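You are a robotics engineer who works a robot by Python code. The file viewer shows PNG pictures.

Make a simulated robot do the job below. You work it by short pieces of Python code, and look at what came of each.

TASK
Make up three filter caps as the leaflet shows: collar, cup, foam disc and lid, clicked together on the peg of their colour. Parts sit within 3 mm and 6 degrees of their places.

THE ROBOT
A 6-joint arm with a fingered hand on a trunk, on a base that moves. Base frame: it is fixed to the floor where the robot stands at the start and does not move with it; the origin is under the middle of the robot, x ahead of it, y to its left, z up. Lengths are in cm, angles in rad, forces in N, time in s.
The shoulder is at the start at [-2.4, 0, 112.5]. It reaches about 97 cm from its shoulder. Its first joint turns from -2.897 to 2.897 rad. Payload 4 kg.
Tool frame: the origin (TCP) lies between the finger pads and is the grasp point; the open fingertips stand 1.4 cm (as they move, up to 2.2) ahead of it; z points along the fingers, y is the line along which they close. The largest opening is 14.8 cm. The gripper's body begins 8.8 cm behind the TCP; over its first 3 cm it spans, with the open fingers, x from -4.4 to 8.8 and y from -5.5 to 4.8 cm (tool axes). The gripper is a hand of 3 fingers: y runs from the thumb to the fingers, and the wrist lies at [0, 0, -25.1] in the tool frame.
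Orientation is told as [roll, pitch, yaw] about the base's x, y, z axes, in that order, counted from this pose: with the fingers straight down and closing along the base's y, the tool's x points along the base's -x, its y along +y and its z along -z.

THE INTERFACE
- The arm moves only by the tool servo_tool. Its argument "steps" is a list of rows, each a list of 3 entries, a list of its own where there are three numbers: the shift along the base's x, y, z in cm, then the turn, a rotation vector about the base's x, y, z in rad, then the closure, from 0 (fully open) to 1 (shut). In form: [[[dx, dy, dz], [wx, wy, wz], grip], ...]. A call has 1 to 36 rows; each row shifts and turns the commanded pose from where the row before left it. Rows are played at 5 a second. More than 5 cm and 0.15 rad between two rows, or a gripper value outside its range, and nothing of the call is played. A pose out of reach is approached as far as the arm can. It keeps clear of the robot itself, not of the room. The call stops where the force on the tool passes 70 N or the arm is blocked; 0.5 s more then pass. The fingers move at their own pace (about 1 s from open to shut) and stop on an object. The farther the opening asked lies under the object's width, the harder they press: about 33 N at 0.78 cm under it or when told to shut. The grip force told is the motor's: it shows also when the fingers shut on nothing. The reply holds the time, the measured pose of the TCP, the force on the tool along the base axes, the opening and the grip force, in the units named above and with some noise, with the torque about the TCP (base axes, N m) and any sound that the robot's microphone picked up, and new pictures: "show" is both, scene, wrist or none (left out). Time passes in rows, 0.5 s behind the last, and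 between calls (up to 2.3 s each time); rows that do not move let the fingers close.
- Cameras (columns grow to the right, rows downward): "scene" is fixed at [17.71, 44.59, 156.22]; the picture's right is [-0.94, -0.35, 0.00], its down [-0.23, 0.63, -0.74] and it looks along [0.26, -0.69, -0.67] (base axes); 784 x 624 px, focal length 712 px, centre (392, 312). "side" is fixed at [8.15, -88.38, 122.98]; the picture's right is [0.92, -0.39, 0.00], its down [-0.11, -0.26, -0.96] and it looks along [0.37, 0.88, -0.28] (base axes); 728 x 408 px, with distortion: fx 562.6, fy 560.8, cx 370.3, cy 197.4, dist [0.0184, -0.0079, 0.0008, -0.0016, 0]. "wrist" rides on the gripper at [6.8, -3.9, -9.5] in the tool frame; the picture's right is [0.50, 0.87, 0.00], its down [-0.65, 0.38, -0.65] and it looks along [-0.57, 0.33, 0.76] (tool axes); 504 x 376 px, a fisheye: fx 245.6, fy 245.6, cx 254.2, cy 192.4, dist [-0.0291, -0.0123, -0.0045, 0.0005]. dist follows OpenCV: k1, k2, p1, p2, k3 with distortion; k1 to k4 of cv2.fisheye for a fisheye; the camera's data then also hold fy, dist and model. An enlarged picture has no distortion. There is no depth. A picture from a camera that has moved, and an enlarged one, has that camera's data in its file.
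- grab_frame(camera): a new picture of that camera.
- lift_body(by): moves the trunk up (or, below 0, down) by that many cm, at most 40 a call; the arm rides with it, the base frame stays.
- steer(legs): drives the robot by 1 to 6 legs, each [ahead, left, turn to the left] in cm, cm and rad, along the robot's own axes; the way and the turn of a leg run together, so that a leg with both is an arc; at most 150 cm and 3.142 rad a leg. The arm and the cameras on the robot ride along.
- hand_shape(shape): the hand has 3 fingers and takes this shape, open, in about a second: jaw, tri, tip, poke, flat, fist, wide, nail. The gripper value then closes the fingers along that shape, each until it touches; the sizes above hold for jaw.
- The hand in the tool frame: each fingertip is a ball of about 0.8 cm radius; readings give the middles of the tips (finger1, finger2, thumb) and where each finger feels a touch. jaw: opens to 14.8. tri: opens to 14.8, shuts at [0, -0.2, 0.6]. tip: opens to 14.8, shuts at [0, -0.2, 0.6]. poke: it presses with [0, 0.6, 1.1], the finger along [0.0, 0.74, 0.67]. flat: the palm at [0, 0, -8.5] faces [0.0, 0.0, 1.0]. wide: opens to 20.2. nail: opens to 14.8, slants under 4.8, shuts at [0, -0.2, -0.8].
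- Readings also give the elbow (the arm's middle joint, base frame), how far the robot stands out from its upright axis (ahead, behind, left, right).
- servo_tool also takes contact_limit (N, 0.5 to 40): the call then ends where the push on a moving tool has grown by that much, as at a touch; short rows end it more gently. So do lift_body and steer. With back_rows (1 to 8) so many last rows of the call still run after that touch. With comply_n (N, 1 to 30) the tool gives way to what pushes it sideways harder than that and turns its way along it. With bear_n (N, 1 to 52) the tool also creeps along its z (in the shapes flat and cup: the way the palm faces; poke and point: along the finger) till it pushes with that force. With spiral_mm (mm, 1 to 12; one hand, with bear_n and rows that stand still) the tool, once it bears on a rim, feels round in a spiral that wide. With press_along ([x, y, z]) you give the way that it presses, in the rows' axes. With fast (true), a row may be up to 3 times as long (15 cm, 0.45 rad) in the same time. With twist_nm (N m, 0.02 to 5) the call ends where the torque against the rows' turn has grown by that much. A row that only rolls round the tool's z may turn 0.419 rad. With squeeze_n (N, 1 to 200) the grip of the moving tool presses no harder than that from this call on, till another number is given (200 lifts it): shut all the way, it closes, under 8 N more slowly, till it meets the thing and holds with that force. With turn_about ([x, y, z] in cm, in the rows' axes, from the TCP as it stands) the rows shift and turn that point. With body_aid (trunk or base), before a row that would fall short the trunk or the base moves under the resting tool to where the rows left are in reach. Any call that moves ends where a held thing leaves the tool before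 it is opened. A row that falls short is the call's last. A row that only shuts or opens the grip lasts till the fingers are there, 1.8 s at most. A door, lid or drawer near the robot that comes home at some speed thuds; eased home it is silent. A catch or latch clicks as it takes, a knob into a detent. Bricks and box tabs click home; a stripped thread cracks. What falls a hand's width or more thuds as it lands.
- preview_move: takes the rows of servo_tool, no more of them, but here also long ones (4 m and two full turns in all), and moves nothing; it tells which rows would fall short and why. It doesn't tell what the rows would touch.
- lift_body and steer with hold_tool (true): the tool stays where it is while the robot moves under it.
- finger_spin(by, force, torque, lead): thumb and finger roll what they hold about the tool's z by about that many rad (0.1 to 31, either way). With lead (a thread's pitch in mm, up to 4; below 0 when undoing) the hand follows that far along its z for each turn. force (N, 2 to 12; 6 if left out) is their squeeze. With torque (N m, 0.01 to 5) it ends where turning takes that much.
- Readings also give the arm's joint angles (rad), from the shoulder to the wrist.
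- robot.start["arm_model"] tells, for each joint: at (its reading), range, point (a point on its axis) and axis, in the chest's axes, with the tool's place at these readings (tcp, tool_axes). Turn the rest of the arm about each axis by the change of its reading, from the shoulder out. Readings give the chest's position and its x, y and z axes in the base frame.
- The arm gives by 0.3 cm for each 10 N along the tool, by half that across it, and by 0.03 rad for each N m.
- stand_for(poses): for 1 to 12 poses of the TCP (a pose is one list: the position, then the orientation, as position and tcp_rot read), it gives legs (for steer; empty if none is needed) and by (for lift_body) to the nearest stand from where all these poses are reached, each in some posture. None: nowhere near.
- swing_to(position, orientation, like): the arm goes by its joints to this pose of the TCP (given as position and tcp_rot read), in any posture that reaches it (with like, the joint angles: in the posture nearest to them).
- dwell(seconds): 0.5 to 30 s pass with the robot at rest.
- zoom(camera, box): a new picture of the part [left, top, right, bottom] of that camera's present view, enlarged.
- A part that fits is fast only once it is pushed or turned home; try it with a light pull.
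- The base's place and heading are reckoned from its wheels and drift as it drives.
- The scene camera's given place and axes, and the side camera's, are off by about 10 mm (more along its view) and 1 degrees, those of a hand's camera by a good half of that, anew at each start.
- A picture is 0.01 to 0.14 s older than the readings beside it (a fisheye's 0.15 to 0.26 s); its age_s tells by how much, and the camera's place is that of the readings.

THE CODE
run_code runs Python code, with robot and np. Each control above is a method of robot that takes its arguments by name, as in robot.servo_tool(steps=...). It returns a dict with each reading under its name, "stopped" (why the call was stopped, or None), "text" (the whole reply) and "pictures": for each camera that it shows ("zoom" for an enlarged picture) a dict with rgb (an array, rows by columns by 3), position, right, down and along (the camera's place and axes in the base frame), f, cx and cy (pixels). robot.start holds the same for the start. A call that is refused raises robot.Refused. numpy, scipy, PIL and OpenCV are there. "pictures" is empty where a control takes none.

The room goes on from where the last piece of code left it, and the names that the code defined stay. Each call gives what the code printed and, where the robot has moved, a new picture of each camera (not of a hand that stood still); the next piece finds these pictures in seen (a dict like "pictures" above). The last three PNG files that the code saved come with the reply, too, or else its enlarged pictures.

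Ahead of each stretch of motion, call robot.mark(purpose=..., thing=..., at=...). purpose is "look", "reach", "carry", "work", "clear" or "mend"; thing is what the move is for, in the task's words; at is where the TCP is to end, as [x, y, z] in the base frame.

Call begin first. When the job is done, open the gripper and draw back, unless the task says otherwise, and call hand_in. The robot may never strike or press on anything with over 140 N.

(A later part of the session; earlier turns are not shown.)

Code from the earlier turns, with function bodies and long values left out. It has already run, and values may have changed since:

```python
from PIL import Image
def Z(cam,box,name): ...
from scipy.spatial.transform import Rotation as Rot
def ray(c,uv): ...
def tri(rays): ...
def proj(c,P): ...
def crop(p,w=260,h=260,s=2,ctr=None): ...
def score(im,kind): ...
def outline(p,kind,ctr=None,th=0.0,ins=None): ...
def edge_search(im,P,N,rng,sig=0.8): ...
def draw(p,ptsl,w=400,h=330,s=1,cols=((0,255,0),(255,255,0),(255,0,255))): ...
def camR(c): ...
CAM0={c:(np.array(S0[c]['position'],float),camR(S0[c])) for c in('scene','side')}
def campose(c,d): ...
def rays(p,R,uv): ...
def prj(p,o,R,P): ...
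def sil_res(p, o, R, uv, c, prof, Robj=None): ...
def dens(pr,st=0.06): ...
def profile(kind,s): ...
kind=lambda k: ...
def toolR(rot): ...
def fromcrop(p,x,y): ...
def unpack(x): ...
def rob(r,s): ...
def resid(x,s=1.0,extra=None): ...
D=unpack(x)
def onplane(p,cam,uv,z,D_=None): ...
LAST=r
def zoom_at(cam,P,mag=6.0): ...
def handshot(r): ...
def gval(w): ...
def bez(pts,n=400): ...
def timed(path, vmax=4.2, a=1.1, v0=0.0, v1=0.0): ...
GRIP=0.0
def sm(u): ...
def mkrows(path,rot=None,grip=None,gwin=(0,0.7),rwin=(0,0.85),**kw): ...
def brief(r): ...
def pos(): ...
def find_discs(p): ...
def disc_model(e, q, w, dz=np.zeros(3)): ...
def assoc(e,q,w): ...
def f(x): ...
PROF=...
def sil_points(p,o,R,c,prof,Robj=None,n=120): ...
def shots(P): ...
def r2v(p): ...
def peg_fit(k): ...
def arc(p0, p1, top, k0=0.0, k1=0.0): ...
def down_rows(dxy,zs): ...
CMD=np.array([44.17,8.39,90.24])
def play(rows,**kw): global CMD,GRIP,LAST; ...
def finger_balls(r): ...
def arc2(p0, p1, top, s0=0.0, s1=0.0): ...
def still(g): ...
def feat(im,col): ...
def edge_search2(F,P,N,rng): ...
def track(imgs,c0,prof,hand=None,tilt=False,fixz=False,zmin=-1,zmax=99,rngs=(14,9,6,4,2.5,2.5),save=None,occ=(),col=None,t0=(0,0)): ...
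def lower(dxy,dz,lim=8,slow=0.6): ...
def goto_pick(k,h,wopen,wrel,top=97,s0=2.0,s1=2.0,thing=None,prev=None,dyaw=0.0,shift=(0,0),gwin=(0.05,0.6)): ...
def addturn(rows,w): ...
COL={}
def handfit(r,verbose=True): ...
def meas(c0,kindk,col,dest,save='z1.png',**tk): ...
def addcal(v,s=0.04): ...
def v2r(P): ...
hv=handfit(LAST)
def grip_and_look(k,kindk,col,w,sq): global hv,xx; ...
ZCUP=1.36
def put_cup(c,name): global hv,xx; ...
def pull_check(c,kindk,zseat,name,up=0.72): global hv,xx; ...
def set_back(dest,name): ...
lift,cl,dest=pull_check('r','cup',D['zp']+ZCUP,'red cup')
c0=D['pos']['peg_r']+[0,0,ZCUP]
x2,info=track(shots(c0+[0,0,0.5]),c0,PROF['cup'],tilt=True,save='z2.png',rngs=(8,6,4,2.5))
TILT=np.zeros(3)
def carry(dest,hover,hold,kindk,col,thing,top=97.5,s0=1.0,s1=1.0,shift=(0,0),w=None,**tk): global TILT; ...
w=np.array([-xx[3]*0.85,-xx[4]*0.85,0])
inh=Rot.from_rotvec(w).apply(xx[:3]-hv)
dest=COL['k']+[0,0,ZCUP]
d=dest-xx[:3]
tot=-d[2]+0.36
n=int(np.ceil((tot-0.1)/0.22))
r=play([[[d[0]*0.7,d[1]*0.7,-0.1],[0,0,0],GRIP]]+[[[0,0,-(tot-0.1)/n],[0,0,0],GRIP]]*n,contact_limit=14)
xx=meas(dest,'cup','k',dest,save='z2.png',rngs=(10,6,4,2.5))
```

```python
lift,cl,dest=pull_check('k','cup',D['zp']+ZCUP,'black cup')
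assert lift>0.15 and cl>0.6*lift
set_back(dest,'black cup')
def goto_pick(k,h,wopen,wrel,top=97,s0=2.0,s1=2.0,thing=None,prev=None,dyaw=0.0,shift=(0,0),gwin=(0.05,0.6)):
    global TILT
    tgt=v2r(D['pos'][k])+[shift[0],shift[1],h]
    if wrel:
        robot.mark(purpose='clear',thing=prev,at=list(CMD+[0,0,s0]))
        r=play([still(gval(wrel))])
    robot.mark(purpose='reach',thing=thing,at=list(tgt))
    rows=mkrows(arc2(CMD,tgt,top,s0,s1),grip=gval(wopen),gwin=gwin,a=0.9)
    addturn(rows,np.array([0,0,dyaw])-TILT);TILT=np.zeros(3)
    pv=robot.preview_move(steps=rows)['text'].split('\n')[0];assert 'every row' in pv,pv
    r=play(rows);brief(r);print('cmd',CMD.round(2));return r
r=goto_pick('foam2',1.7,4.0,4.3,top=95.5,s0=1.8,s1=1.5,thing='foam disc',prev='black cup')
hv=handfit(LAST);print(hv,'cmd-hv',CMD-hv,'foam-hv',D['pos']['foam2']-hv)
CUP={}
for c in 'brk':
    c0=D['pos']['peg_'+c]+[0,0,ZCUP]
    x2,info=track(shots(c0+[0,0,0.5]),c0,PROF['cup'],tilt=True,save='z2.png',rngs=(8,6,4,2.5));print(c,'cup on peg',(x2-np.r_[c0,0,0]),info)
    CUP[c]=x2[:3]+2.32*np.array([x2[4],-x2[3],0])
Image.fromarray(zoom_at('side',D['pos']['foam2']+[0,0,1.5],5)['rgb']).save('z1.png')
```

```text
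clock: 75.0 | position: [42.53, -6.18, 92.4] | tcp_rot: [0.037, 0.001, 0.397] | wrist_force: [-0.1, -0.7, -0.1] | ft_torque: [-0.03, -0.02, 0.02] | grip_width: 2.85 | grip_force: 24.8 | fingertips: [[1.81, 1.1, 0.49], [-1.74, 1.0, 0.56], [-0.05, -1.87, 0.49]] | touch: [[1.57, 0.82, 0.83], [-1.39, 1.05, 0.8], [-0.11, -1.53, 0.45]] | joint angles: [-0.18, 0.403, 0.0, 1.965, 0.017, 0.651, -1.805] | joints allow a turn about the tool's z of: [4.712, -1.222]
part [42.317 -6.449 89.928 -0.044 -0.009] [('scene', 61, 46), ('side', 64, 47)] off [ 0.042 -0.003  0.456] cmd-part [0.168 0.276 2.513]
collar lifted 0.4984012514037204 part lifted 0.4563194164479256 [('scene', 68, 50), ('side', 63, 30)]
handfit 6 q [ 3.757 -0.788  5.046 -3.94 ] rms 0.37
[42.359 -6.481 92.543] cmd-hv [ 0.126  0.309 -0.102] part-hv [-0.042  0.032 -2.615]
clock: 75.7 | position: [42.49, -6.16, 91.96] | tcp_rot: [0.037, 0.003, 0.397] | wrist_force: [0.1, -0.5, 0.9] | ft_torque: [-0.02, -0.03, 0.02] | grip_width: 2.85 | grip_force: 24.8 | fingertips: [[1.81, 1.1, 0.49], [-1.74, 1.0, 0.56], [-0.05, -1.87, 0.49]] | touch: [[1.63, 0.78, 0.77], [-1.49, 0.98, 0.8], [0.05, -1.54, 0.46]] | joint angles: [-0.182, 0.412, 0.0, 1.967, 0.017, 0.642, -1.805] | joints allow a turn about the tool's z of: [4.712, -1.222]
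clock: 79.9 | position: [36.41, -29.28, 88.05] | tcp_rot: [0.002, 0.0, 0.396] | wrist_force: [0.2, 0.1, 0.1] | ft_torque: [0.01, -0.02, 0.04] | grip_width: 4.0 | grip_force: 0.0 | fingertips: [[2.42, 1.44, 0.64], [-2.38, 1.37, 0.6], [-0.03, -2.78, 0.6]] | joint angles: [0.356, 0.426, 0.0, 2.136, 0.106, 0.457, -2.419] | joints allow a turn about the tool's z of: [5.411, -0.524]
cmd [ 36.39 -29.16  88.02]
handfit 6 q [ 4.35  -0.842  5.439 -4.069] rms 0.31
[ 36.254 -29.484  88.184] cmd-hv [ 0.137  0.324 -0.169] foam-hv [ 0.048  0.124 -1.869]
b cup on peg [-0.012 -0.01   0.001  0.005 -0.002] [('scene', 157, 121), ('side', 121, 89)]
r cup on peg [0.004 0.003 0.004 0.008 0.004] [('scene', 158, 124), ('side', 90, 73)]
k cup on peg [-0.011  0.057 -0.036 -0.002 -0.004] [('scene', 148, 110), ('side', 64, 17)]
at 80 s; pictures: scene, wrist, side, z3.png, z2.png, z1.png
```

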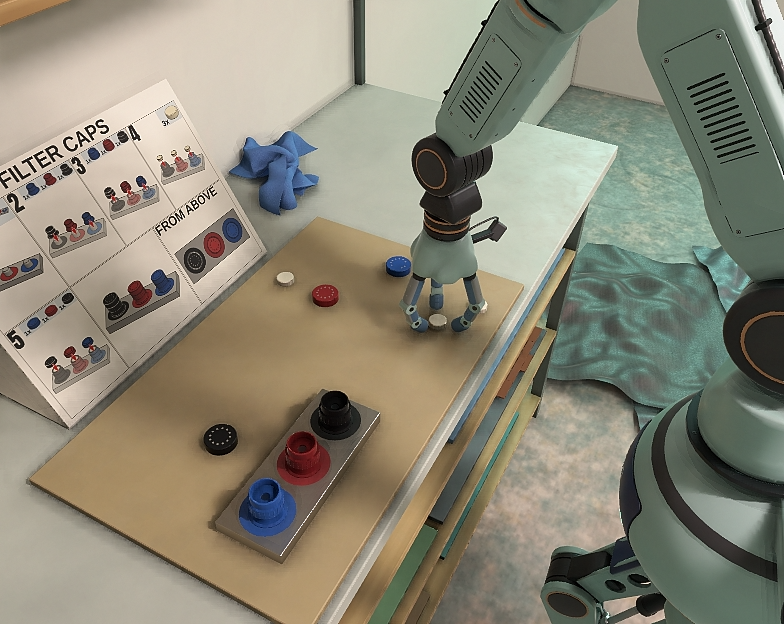

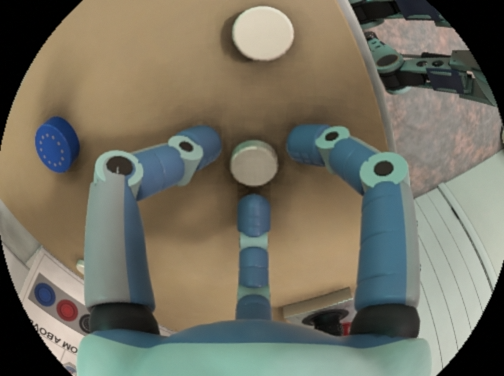

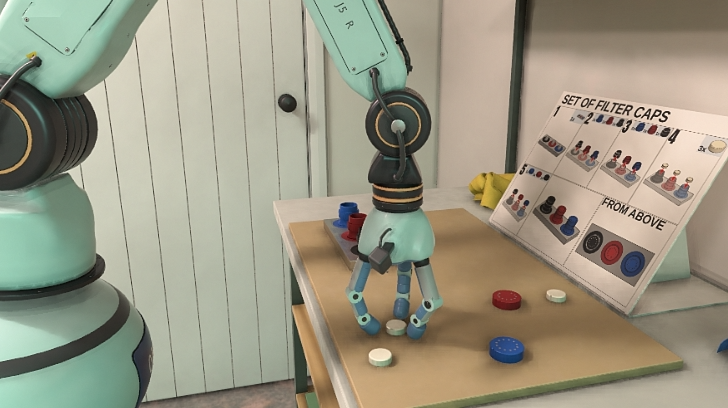

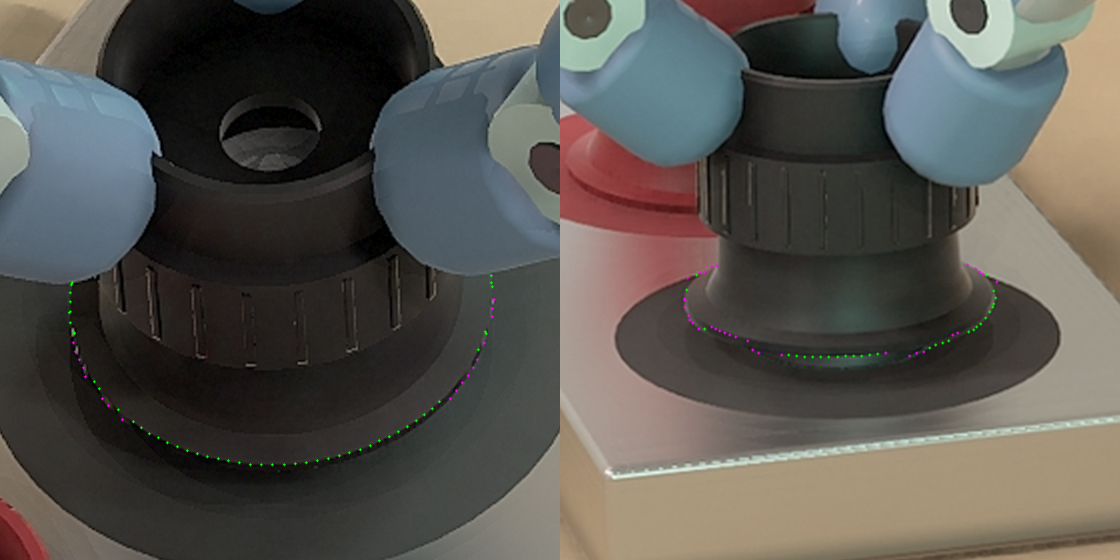

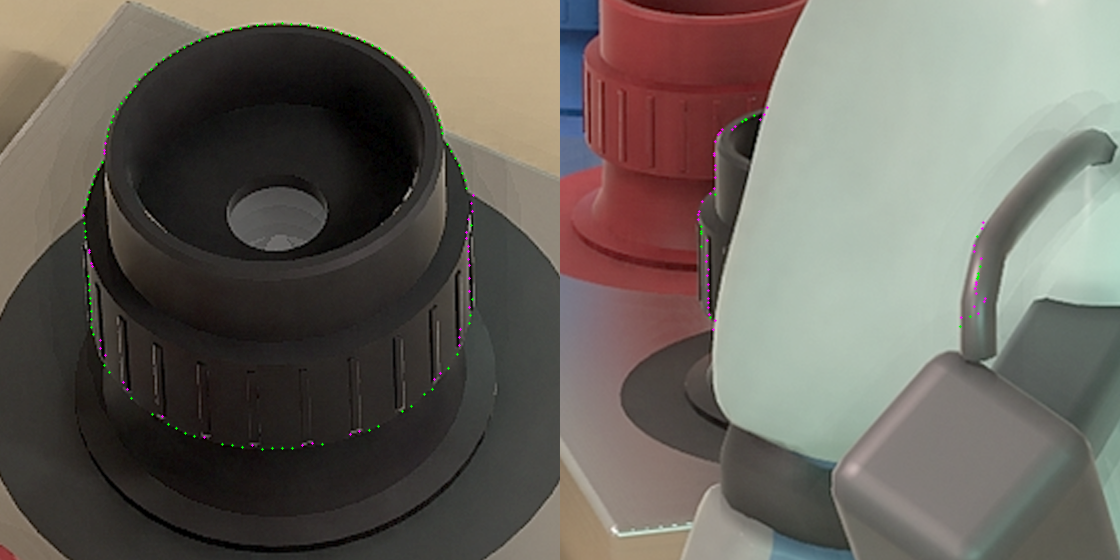

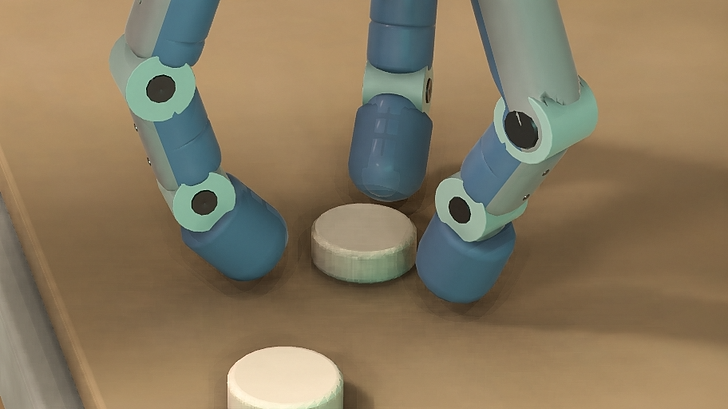

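```python
addcal(hv,0.07)
robot.mark(purpose='reach',thing='foam disc',at=list(CMD-[0,0,0.45]))
r=play([[[0.03,0.05,-0.25],[0,0,0],gval(3.8)],[[0,0.03,-0.2],[0,0,0],gval(3.6)]]+[still(gval(3.6))]*2);brief(r)
hv=handfit(LAST);print(hv,'cmd-hv',CMD-hv,'foam-hv',D['pos']['foam2']-hv)
Image.fromarray(zoom_at('side',D['pos']['foam2']+[0,0,1.0],6)['rgb']).save('z2.png')
if r['mean force'][2]>0.6:
    r=play([still(gval(1.6))],squeeze_n=6);brief(r)
    xx=meas(D['pos']['foam2'],'foam','w',D['pos']['foam2'])
    Image.fromarray(zoom_at('side',D['pos']['foam2']+[0,0,1.0],6)['rgb']).save('z3.png')
```

```text
clock: 81.1 | position: [36.52, -29.11, 87.75] | tcp_rot: [0.0, 0.0, 0.396] | wrist_force: [-1.0, 0.7, 4.5] | mean force: [-0.45, 0.22, 3.29] | ft_torque: [-0.1, -0.05, -0.03] | grip_width: 3.46 | grip_force: 0.1 | fingertips: [[2.14, 1.15, 0.56], [-2.17, 1.31, 0.56], [0.02, -2.44, 0.63]] | touch: [[2.09, 1.16, 1.52], [-2.13, 1.17, 1.49], [0.03, -2.59, 1.45]] | joint angles: [0.351, 0.436, 0.0, 2.133, 0.105, 0.45, -2.414] | joints allow a turn about the tool's z of: [5.411, -0.524]
handfit 6 q [ 4.064 -0.889  5.283 -4.071] rms 0.27
[ 36.421 -29.371  87.79 ] cmd-hv [ 0.     0.29  -0.225] foam-hv [-0.119  0.011 -1.475]
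clock: 81.8 | position: [36.51, -29.18, 87.74] | tcp_rot: [-0.002, 0.001, 0.399] | wrist_force: [0.8, -1.0, 8.4] | mean force: [-0.37, -0.17, 6.54] | ft_torque: [-0.04, 0.03, -0.03] | grip_width: 2.02 | grip_force: 4.8 | fingertips: [[1.66, 0.99, 0.68], [-1.7, 0.97, 0.72], [0.07, -1.99, 0.68]] | touch: [[1.47, 0.83, 1.24], [-1.3, 0.82, 1.07], [0.05, -1.91, 1.35]] | joint angles: [0.351, 0.433, 0.0, 2.133, 0.103, 0.452, -2.41] | joints allow a turn about the tool's z of: [5.411, -0.524]
part [ 36.408 -29.527  86.317  -0.009   0.001] [('scene', 40, 33), ('side', 52, 51)] off [ 0.106 -0.167  0.001] cmd-part [0.014 0.446 1.249]
at 82 s; pictures: scene, wrist, side, z2.png, z1.png, z3.png
```

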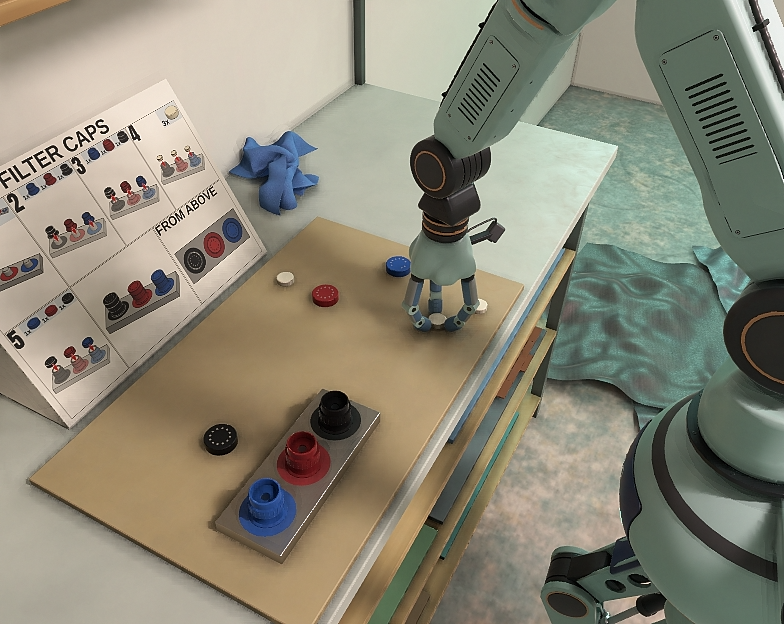

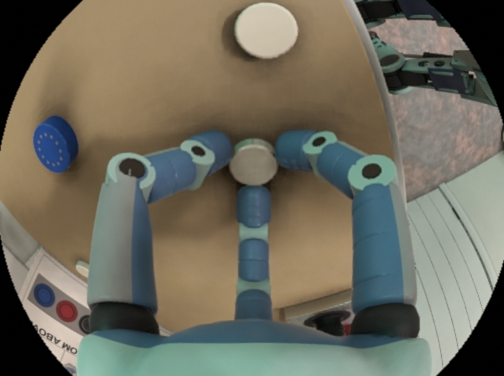

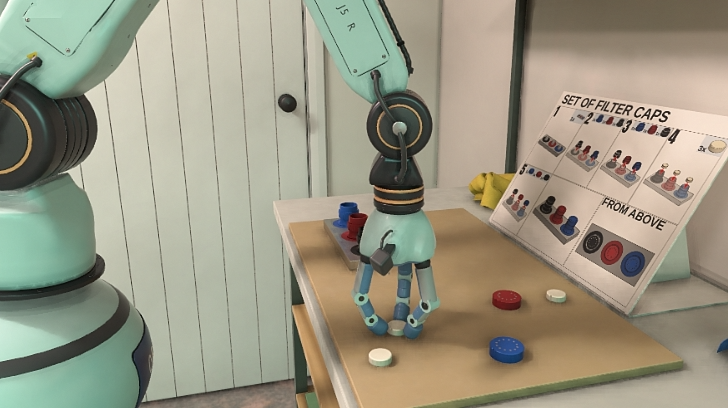

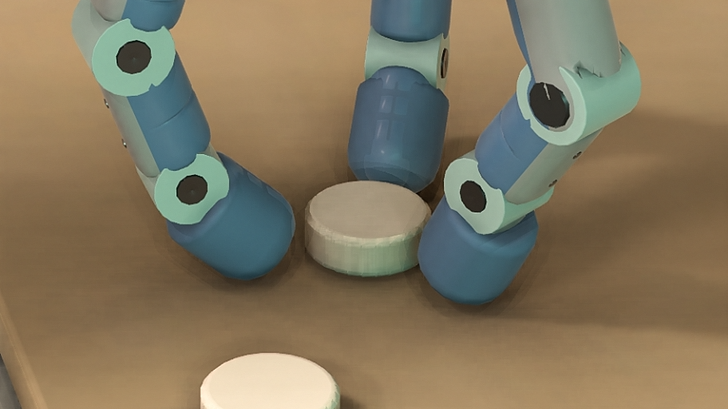

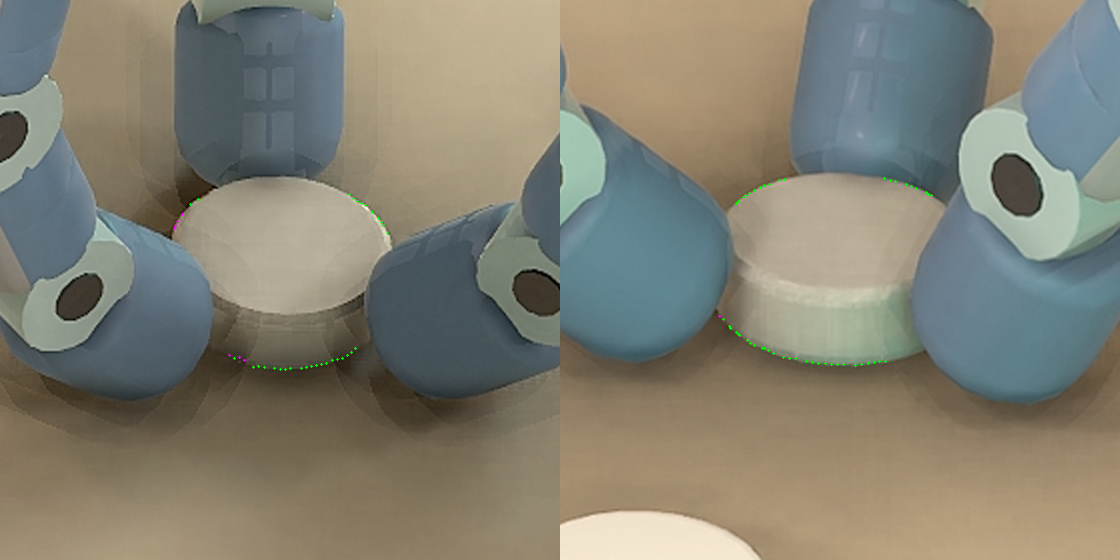

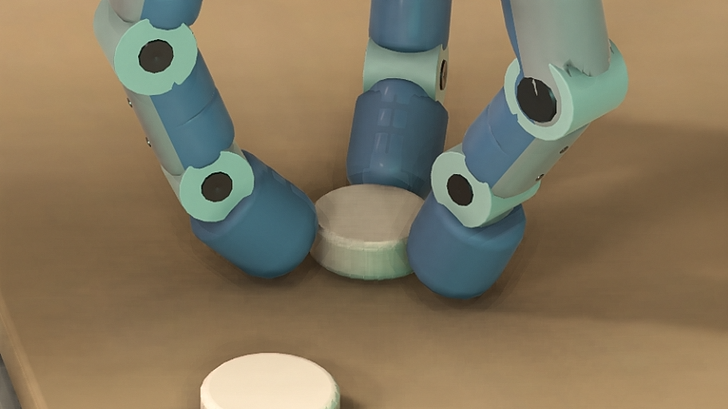

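```python
robot.mark(purpose='carry',thing='foam disc',at=list(v2r(np.r_[CUP['b'][:2],0])+[0,0,D['zp']+ZCUP+2.32+1.45]))
r=play([[[0,0,0.3],[0,0,0],GRIP],[[0,0,0.45],[0,0,0],GRIP],[[0,0,0.45],[0,0,0],GRIP]]);brief(r)
xx=meas(xx[:3]+[0,0,0.95],'foam','w',D['pos']['foam2'])
hv=handfit(LAST);print(hv,'cmd-hv',CMD-hv,'part-hv',xx[:3]-hv)
```

```text
clock: 82.7 | position: [36.45, -29.28, 88.75] | tcp_rot: [0.001, -0.001, 0.397] | wrist_force: [-0.1, -0.3, 0.2] | ft_torque: [-0.03, -0.02, 0.0] | grip_width: 2.41 | grip_force: 5.8 | fingertips: [[1.54, 0.98, 0.62], [-1.65, 0.89, 0.51], [0.01, -2.07, 0.68]] | touch: [[1.18, 0.83, 0.67], [-1.16, 0.55, 0.69], [0.03, -1.41, 0.8]] | joint angles: [0.353, 0.41, 0.0, 2.133, 0.101, 0.476, -2.41] | joints allow a turn about the tool's z of: [5.411, -0.524]
part [ 36.371 -29.455  87.358  -0.015   0.004] [('scene', 37, 27), ('side', 45, 40)] off [ 0.069 -0.094  1.042] cmd-part [0.05  0.374 1.408]
handfit 6 q [ 3.503 -0.8    4.86  -3.926] rms 0.43
[ 36.379 -29.351  88.902] cmd-hv [ 0.042  0.271 -0.136] part-hv [-0.008 -0.103 -1.544]
at 83 s; pictures: scene, wrist, side, z1.png
```

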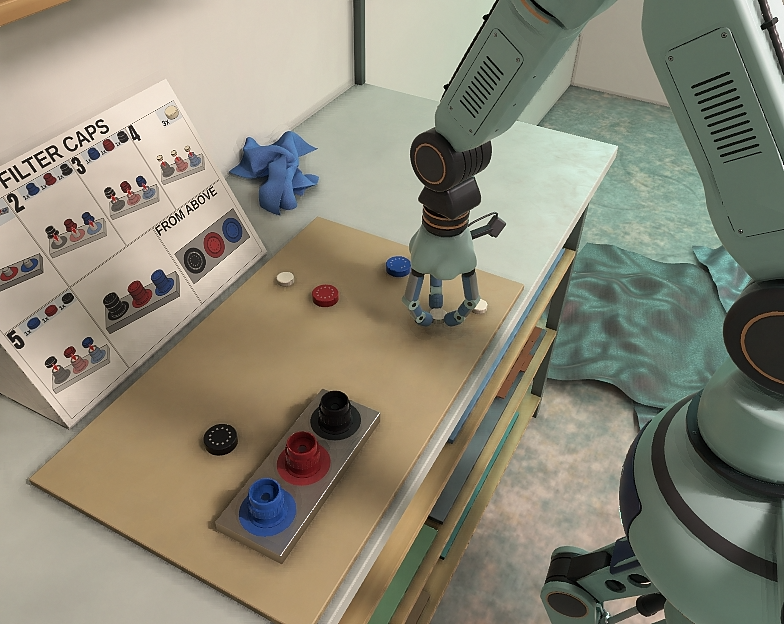

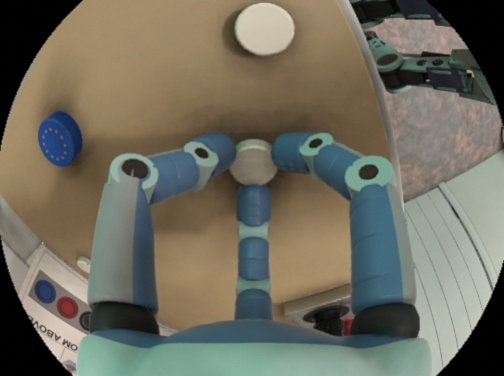

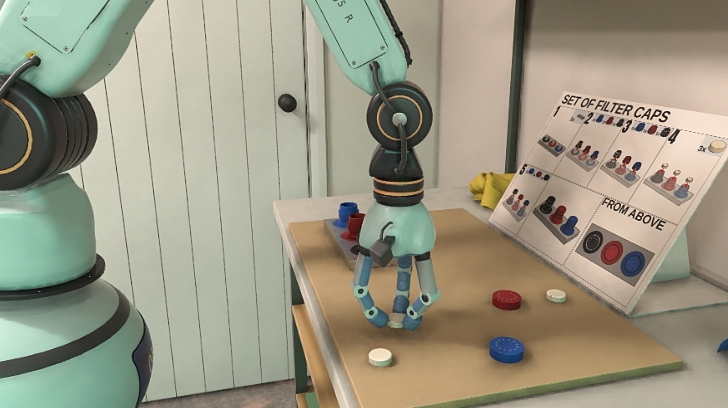

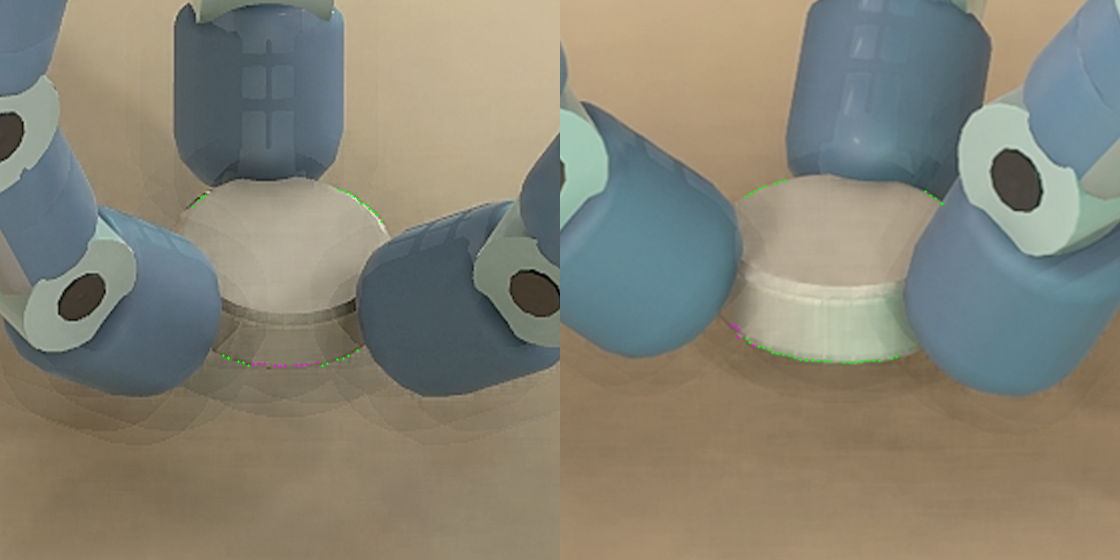

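```python
addcal(hv,0.05)
ZRIM=D['zp']+ZCUP+2.32
inh=xx[:3]-hv
dest=np.r_[CUP['b'][:2],ZRIM]
xx=carry(dest,0.5,1.47,'foam','w','foam disc',top=97,s0=1.5,s1=0.8,shift=-inh[:2])
hv=handfit(LAST);print(hv,'cmd-hv',CMD-hv,'part-hv',xx[:3]-hv)
```

```text
clock: 86.6 | position: [44.17, 8.34, 93.55] | tcp_rot: [0.002, 0.0, 0.395] | wrist_force: [-0.4, 0.5, -0.3] | ft_torque: [-0.01, 0.0, -0.03] | grip_width: 2.41 | grip_force: 6.2 | fingertips: [[1.54, 0.98, 0.62], [-1.5, 0.85, 0.48], [0.0, -1.99, 0.57]] | touch: [[1.2, 0.75, 0.67], [-1.12, 0.64, 0.69], [0.05, -1.34, 0.78]] | joint angles: [-0.473, 0.513, 0.0, 1.733, -0.084, 0.78, -1.442] | joints allow a turn about the tool's z of: [4.363, -1.571]
part [44.039  7.685 92.087 -0.053 -0.024] [('scene', 53, 31), ('side', 26, 21)] off [-0.08  -0.044  0.295] cmd-part [0.15  0.665 1.675]
handfit 6 q [ 3.482 -0.742  4.864 -3.856] rms 0.42
[44.045  7.796 93.705] cmd-hv [0.144 0.553 0.057] part-hv [-0.006 -0.112 -1.618]
at 87 s; pictures: scene, wrist, side, z1.png
```

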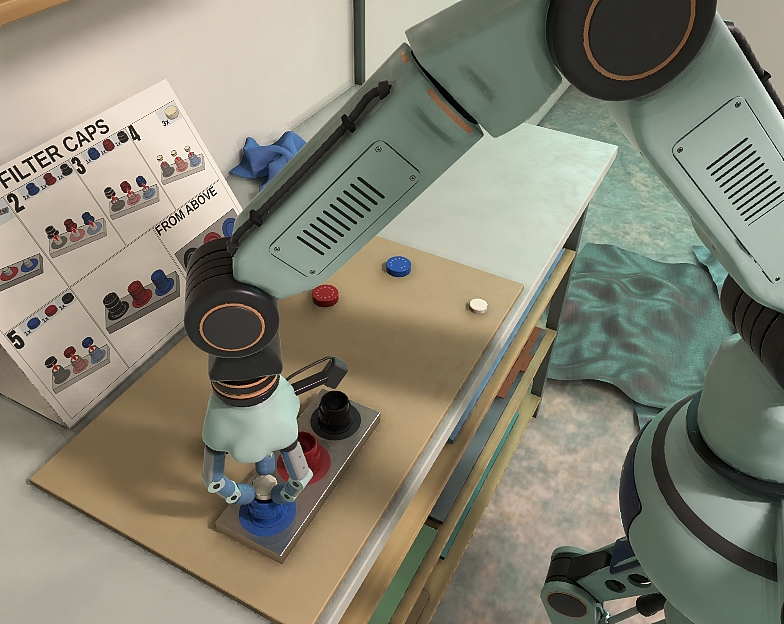

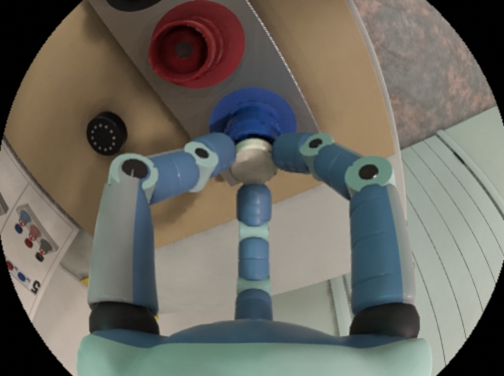

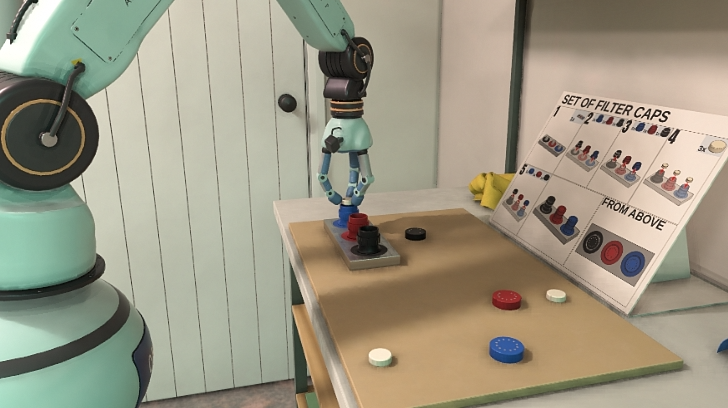

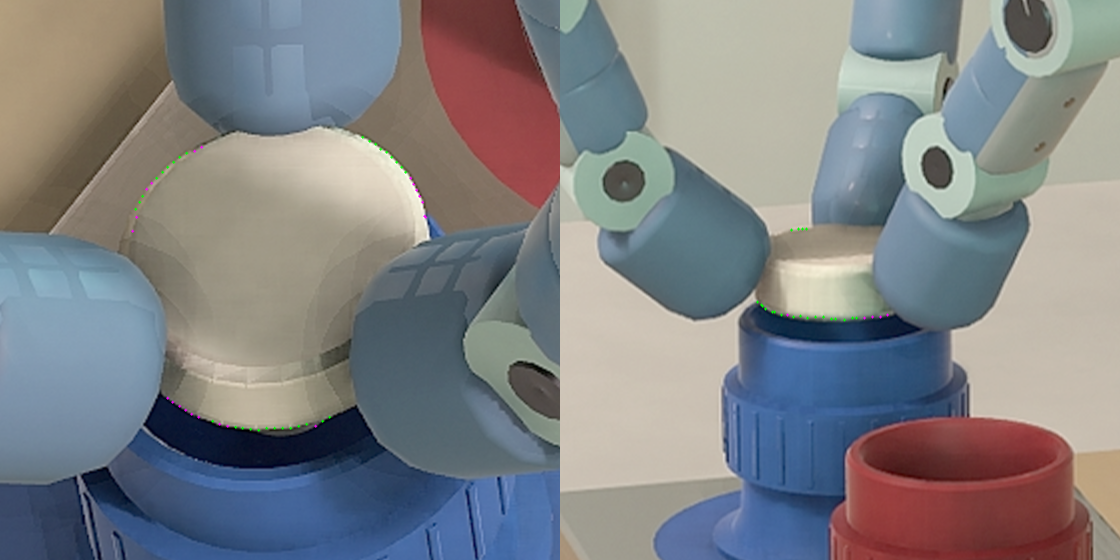

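```python
addcal(hv,0.05)
def foam_in(dest):
    global xx
    d=dest-xx[:3];dz=hv[2]-(ZRIM+1.37)
    r=play([[[d[0]*0.6,d[1]*0.6,-dz*0.35],[0,0,0],GRIP],[[0,0,-dz*0.4],[0,0,0],GRIP],[[0,0,-dz*0.25],[0,0,0],GRIP]],contact_limit=3);brief(r)
    xx=meas(xx[:3]+[d[0]*0.6,d[1]*0.6,-dz],'foam','w',dest,zmin=0.3,rngs=(8,5,3,2.5))
foam_in(dest)
```

```text
clock: 87.6 | position: [44.36, 8.21, 93.2] | tcp_rot: [0.001, -0.001, 0.398] | wrist_force: [0.4, 0.2, 0.8] | ft_torque: [-0.02, 0.0, 0.01] | grip_width: 2.41 | grip_force: 6.2 | fingertips: [[1.54, 0.98, 0.62], [-1.5, 0.85, 0.48], [0.0, -1.99, 0.57]] | touch: [[1.2, 0.72, 0.69], [-1.04, 0.59, 0.72], [-0.01, -1.48, 0.7]] | joint angles: [-0.473, 0.524, 0.0, 1.73, -0.084, 0.773, -1.44] | joints allow a turn about the tool's z of: [4.363, -1.571]
part [44.175  7.724 91.524  0.054  0.011] [('scene', 34, 28), ('side', 4, 3)] off [ 0.056 -0.005 -0.268] cmd-part [0.062 0.652 1.694]
at 88 s; pictures: scene, wrist, side, z1.png
```

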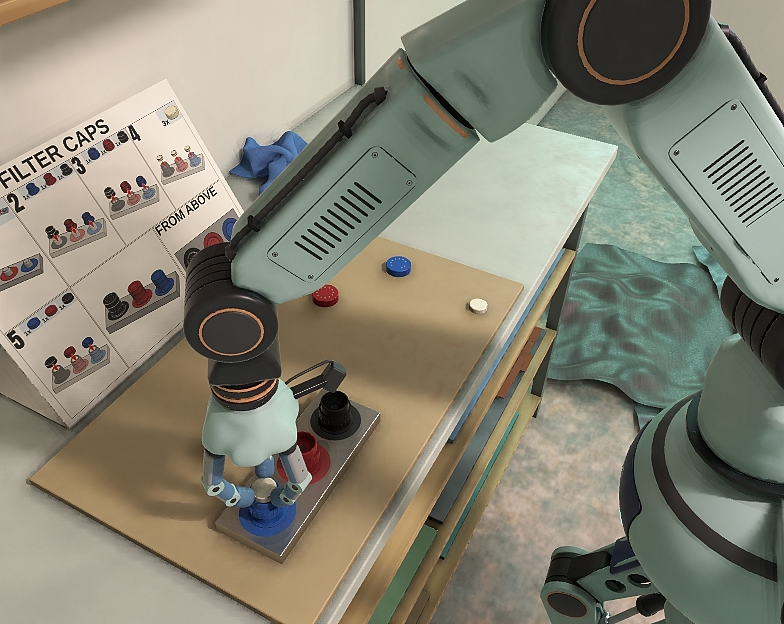

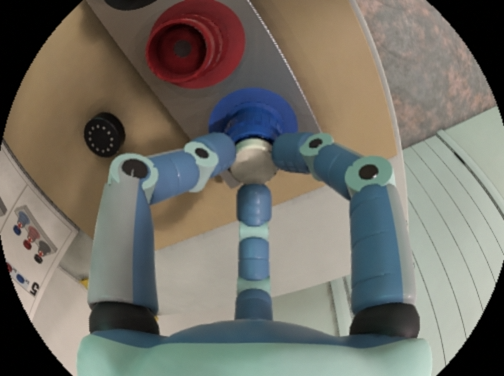

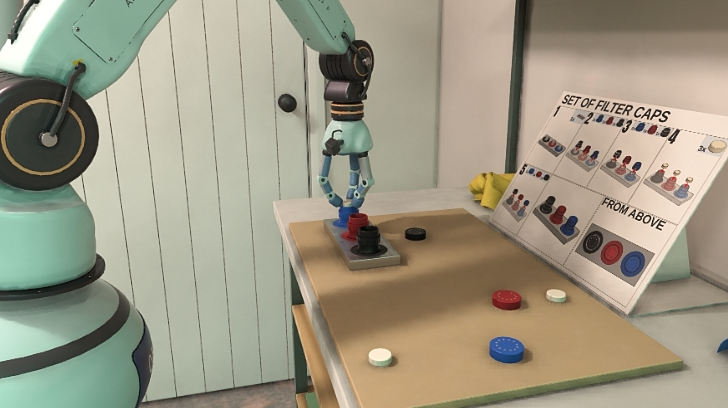

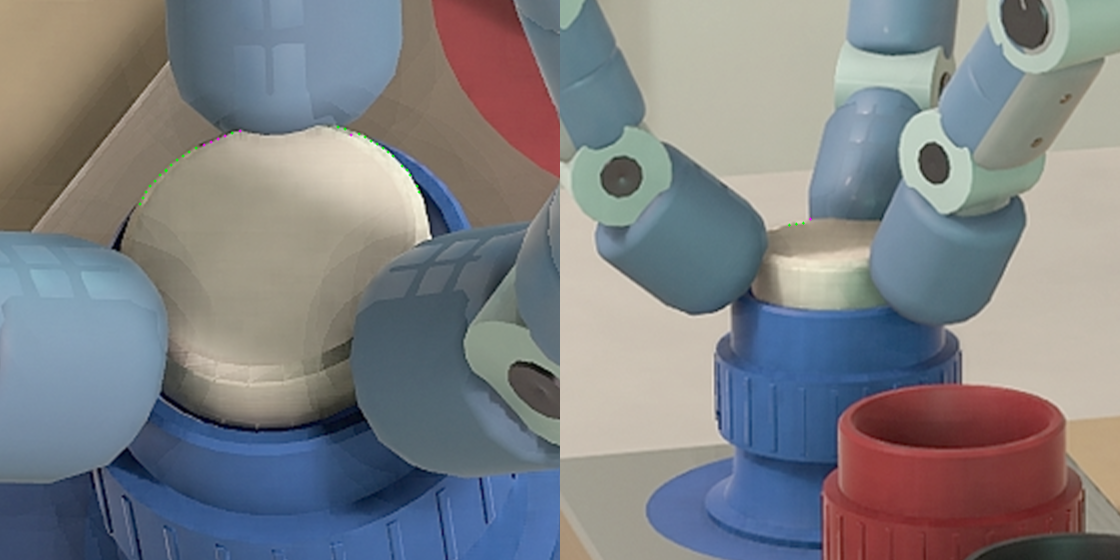

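```python
robot.mark(purpose='clear',thing='foam disc',at=list(CMD))
r=play([still(gval(3.5))]);brief(r)
def two(P,name,mag=6):
    t=[]
    for cam,p in shots(P) if mag==6 else [(c,zoom_at(c,P,mag)) for c in CAM0]:
        ctr=prj(p,*campose(cam,D[cam]),P)[0]
        im=crop(p,300,300,2,ctr);t.append((255*(im/255.)**0.75).astype(np.uint8))
    Image.fromarray(np.hstack(t)).save(name)
two(dest,'z1.png')
```

```text
clock: 88.8 | position: [44.36, 8.21, 93.21] | tcp_rot: [0.001, -0.001, 0.398] | wrist_force: [0.4, -0.2, -0.1] | mean force: [0.03, -0.14, 0.19] | ft_torque: [-0.01, -0.01, 0.0] | grip_width: 3.5 | grip_force: 0.1 | fingertips: [[2.06, 1.22, 0.57], [-2.11, 1.3, 0.63], [-0.03, -2.53, 0.63]] | joint angles: [-0.473, 0.524, 0.0, 1.73, -0.084, 0.771, -1.44] | joints allow a turn about the tool's z of: [4.363, -1.571]
at 89 s; pictures: scene, wrist, side, z1.png
```

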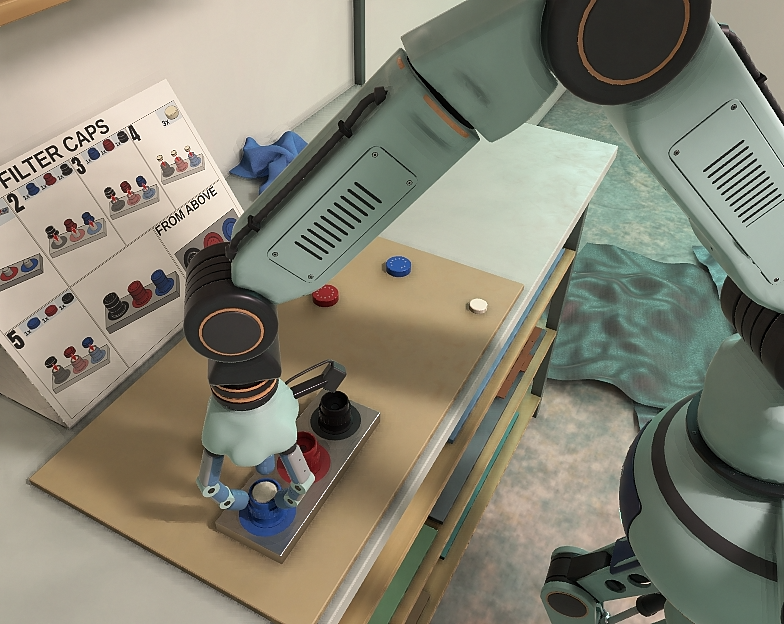

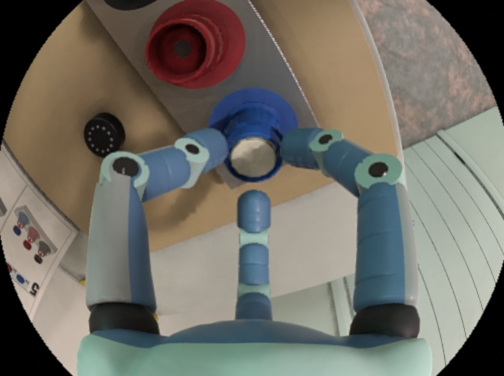

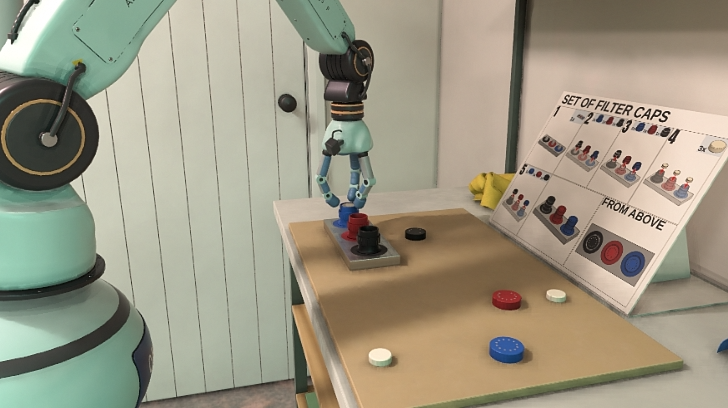

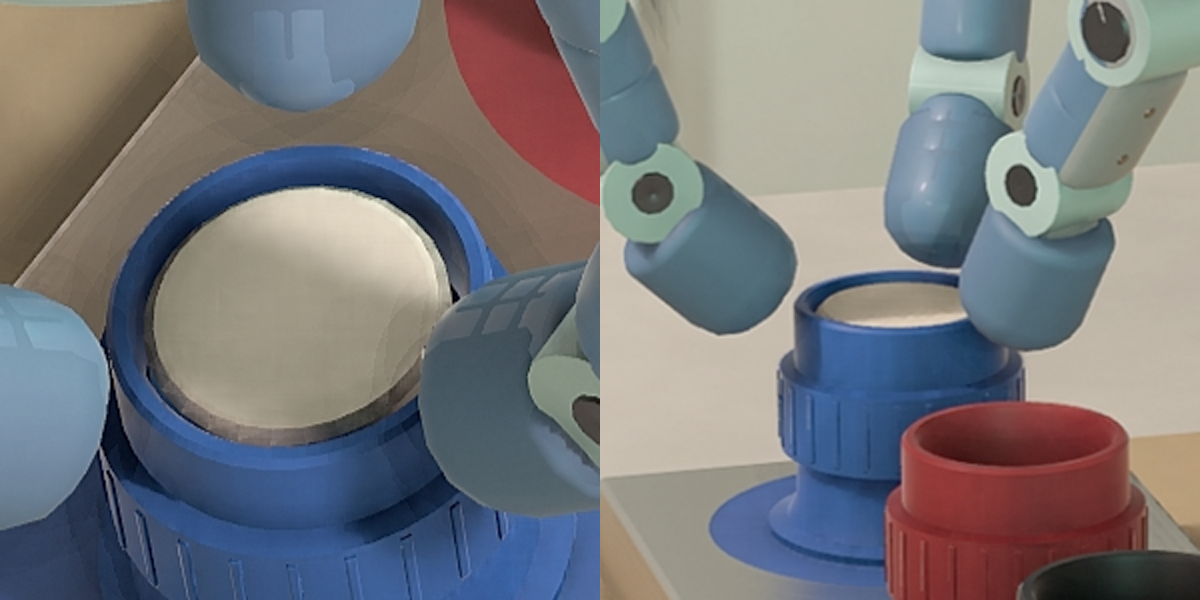

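```python
def pick_low(k,kindk,col,name,wopen,wnear,wclose,sq,wrel,prev,top,s0,hfin=1.38,dest=None):
    global xx,hv
    r=goto_pick(k,1.75,wopen,wrel,top=top,s0=s0,s1=1.5,thing=name,prev=prev)
    assert r['stopped'] is None
    hv=handfit(LAST);d=D['pos'][k]-hv;print(hv,'cmd-hv',CMD-hv,'part-hv',d);addcal(hv,0.07)
    dz=float(np.clip(-d[2]-hfin,0.2,0.6))
    r=play([[[d[0]*0.3,d[1]*0.3,-dz*0.55],[0,0,0],gval((wopen+wnear)/2)],[[d[0]*0.2,d[1]*0.2,-dz*0.45],[0,0,0],gval(wnear)]]);brief(r)
    if 'touch' not in r:
        r=play([[[0,0,-0.12],[0,0,0],GRIP]]);brief(r)
    r=play([still(gval(wclose))],squeeze_n=sq);brief(r)
    robot.mark(purpose='carry',thing=name,at=list(v2r(dest)+[0,0,1.45]))
    r=play([[[0,0,0.3],[0,0,0],GRIP],[[0,0,0.45],[0,0,0],GRIP],[[0,0,0.45],[0,0,0],GRIP]]);brief(r)
    xx=meas(D['pos'][k]+[0,0,1.0],kindk,col,D['pos'][k])
    hv=handfit(LAST);print(hv,'cmd-hv',CMD-hv,'part-hv',xx[:3]-hv);addcal(hv,0.05)
pick_low('foam3','foam','w','foam disc',4.0,3.6,1.6,6,None,None,96.5,1.0,dest=np.r_[CUP['r'][:2],ZRIM])
for c in 'brk':
    c0=D['pos']['peg_'+c]+[0,0,ZCUP]
    x2,info=track(shots(c0+[0,0,0.5]),c0,PROF['cup'],tilt=False,fixz=True,rngs=(8,6,4,2.5));print(c,'cup on peg',(x2-np.r_[c0,0,0]),info)
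    CUP[c]=x2[:3]
```

```text
clock: 92.9 | position: [31.84, -34.74, 87.96] | tcp_rot: [0.001, -0.001, 0.398] | wrist_force: [-0.4, 0.0, -0.3] | ft_torque: [0.01, -0.01, -0.02] | grip_width: 4.0 | grip_force: 0.0 | fingertips: [[2.36, 1.46, 0.61], [-2.41, 1.35, 0.63], [0.0, -2.85, 0.55]] | joint angles: [0.525, 0.41, 0.0, 2.197, 0.164, 0.428, -2.641] | joints allow a turn about the tool's z of: [5.585, -0.349]
cmd [ 31.77 -34.59  88.07]
handfit 5 q [ 4.341 -0.836  5.445 -4.057] rms 0.18
[ 31.776 -34.813  88.152] cmd-hv [-0.003  0.218 -0.086] part-hv [-0.074 -0.015 -1.836]
clock: 93.8 | position: [31.86, -34.71, 87.58] | tcp_rot: [0.001, -0.001, 0.398] | wrist_force: [0.1, 1.1, -0.2] | ft_torque: [0.01, -0.01, 0.02] | grip_width: 3.49 | grip_force: 0.0 | fingertips: [[1.85, 1.02, 0.37], [-1.89, 1.0, 0.32], [0.03, -2.29, 0.42]] | joint angles: [0.525, 0.421, 0.0, 2.196, 0.166, 0.417, -2.644] | joints allow a turn about the tool's z of: [5.585, -0.349]
STOPPED/BEAR: stopped in row 1: the held thing left the tool; the commanded pose is now the measured one
clock: 94.5 | position: [31.8, -34.68, 87.71] | tcp_rot: [0.001, -0.001, 0.398] | wrist_force: [-1.1, -0.1, 4.0] | ft_torque: [-0.05, -0.07, 0.0] | grip_width: 3.69 | grip_force: 0.1 | fingertips: [[2.18, 1.3, 0.64], [-2.17, 1.33, 0.65], [0.1, -2.82, 0.63]] | touch: [[2.15, 1.2, 1.43], [-2.09, 1.17, 1.47], [-0.01, -2.97, 1.51]] | joint angles: [0.525, 0.417, 0.0, 2.196, 0.166, 0.419, -2.644] | joints allow a turn about the tool's z of: [5.585, -0.349] | stopped in row 1: the held thing left the tool; the commanded pose is now the measured one
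clock: 95.2 | position: [31.91, -34.83, 87.86] | tcp_rot: [-0.004, 0.001, 0.398] | wrist_force: [0.9, -1.7, 7.3] | mean force: [0.36, -1.03, 5.47] | ft_torque: [-0.05, -0.02, -0.01] | grip_width: 1.8 | grip_force: 4.2 | fingertips: [[1.77, 0.99, 0.76], [-1.79, 1.02, 0.73], [0.06, -1.75, 0.7]] | touch: [[1.47, 0.93, 1.18], [-1.39, 0.87, 1.2], [0.01, -1.84, 1.39]] | joint angles: [0.525, 0.414, 0.0, 2.197, 0.161, 0.417, -2.639] | joints allow a turn about the tool's z of: [5.585, -0.349]
clock: 96.3 | position: [31.97, -34.8, 88.88] | tcp_rot: [0.001, 0.001, 0.396] | wrist_force: [-0.3, -0.7, 0.0] | ft_torque: [0.04, -0.02, 0.0] | grip_width: 2.15 | grip_force: 6.0 | fingertips: [[1.75, 0.96, 0.59], [-1.72, 1.04, 0.53], [-0.04, -1.63, 0.71]] | touch: [[1.3, 0.72, 0.72], [-1.15, 0.81, 0.7], [0.03, -1.13, 0.74]] | joint angles: [0.527, 0.391, 0.0, 2.19, 0.155, 0.452, -2.634] | joints allow a turn about the tool's z of: [5.585, -0.349]
part [ 31.807 -34.827  87.452  -0.004   0.01 ] [('scene', 41, 17), ('side', 48, 41)] off [0.105 0.002 1.137] cmd-part [-0.065  0.28   1.402]
handfit 5 q [ 3.628 -0.838  4.948 -3.978] rms 0.33
[ 31.903 -35.003  88.972] cmd-hv [-0.162  0.457 -0.118] part-hv [-0.096  0.176 -1.52 ]
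b cup on peg [-0.016 -0.014  0.     0.    -0.   ] [('scene', 163, 128), ('side', 118, 75)]
r cup on peg [ 0.01  -0.008  0.     0.    -0.   ] [('scene', 161, 124), ('side', 71, 35)]
k cup on peg [-0.027  0.087  0.     0.    -0.   ] [('scene', 162, 124), ('side', 43, 11)]
at 96 s; pictures: scene, wrist, side, z1.png
```

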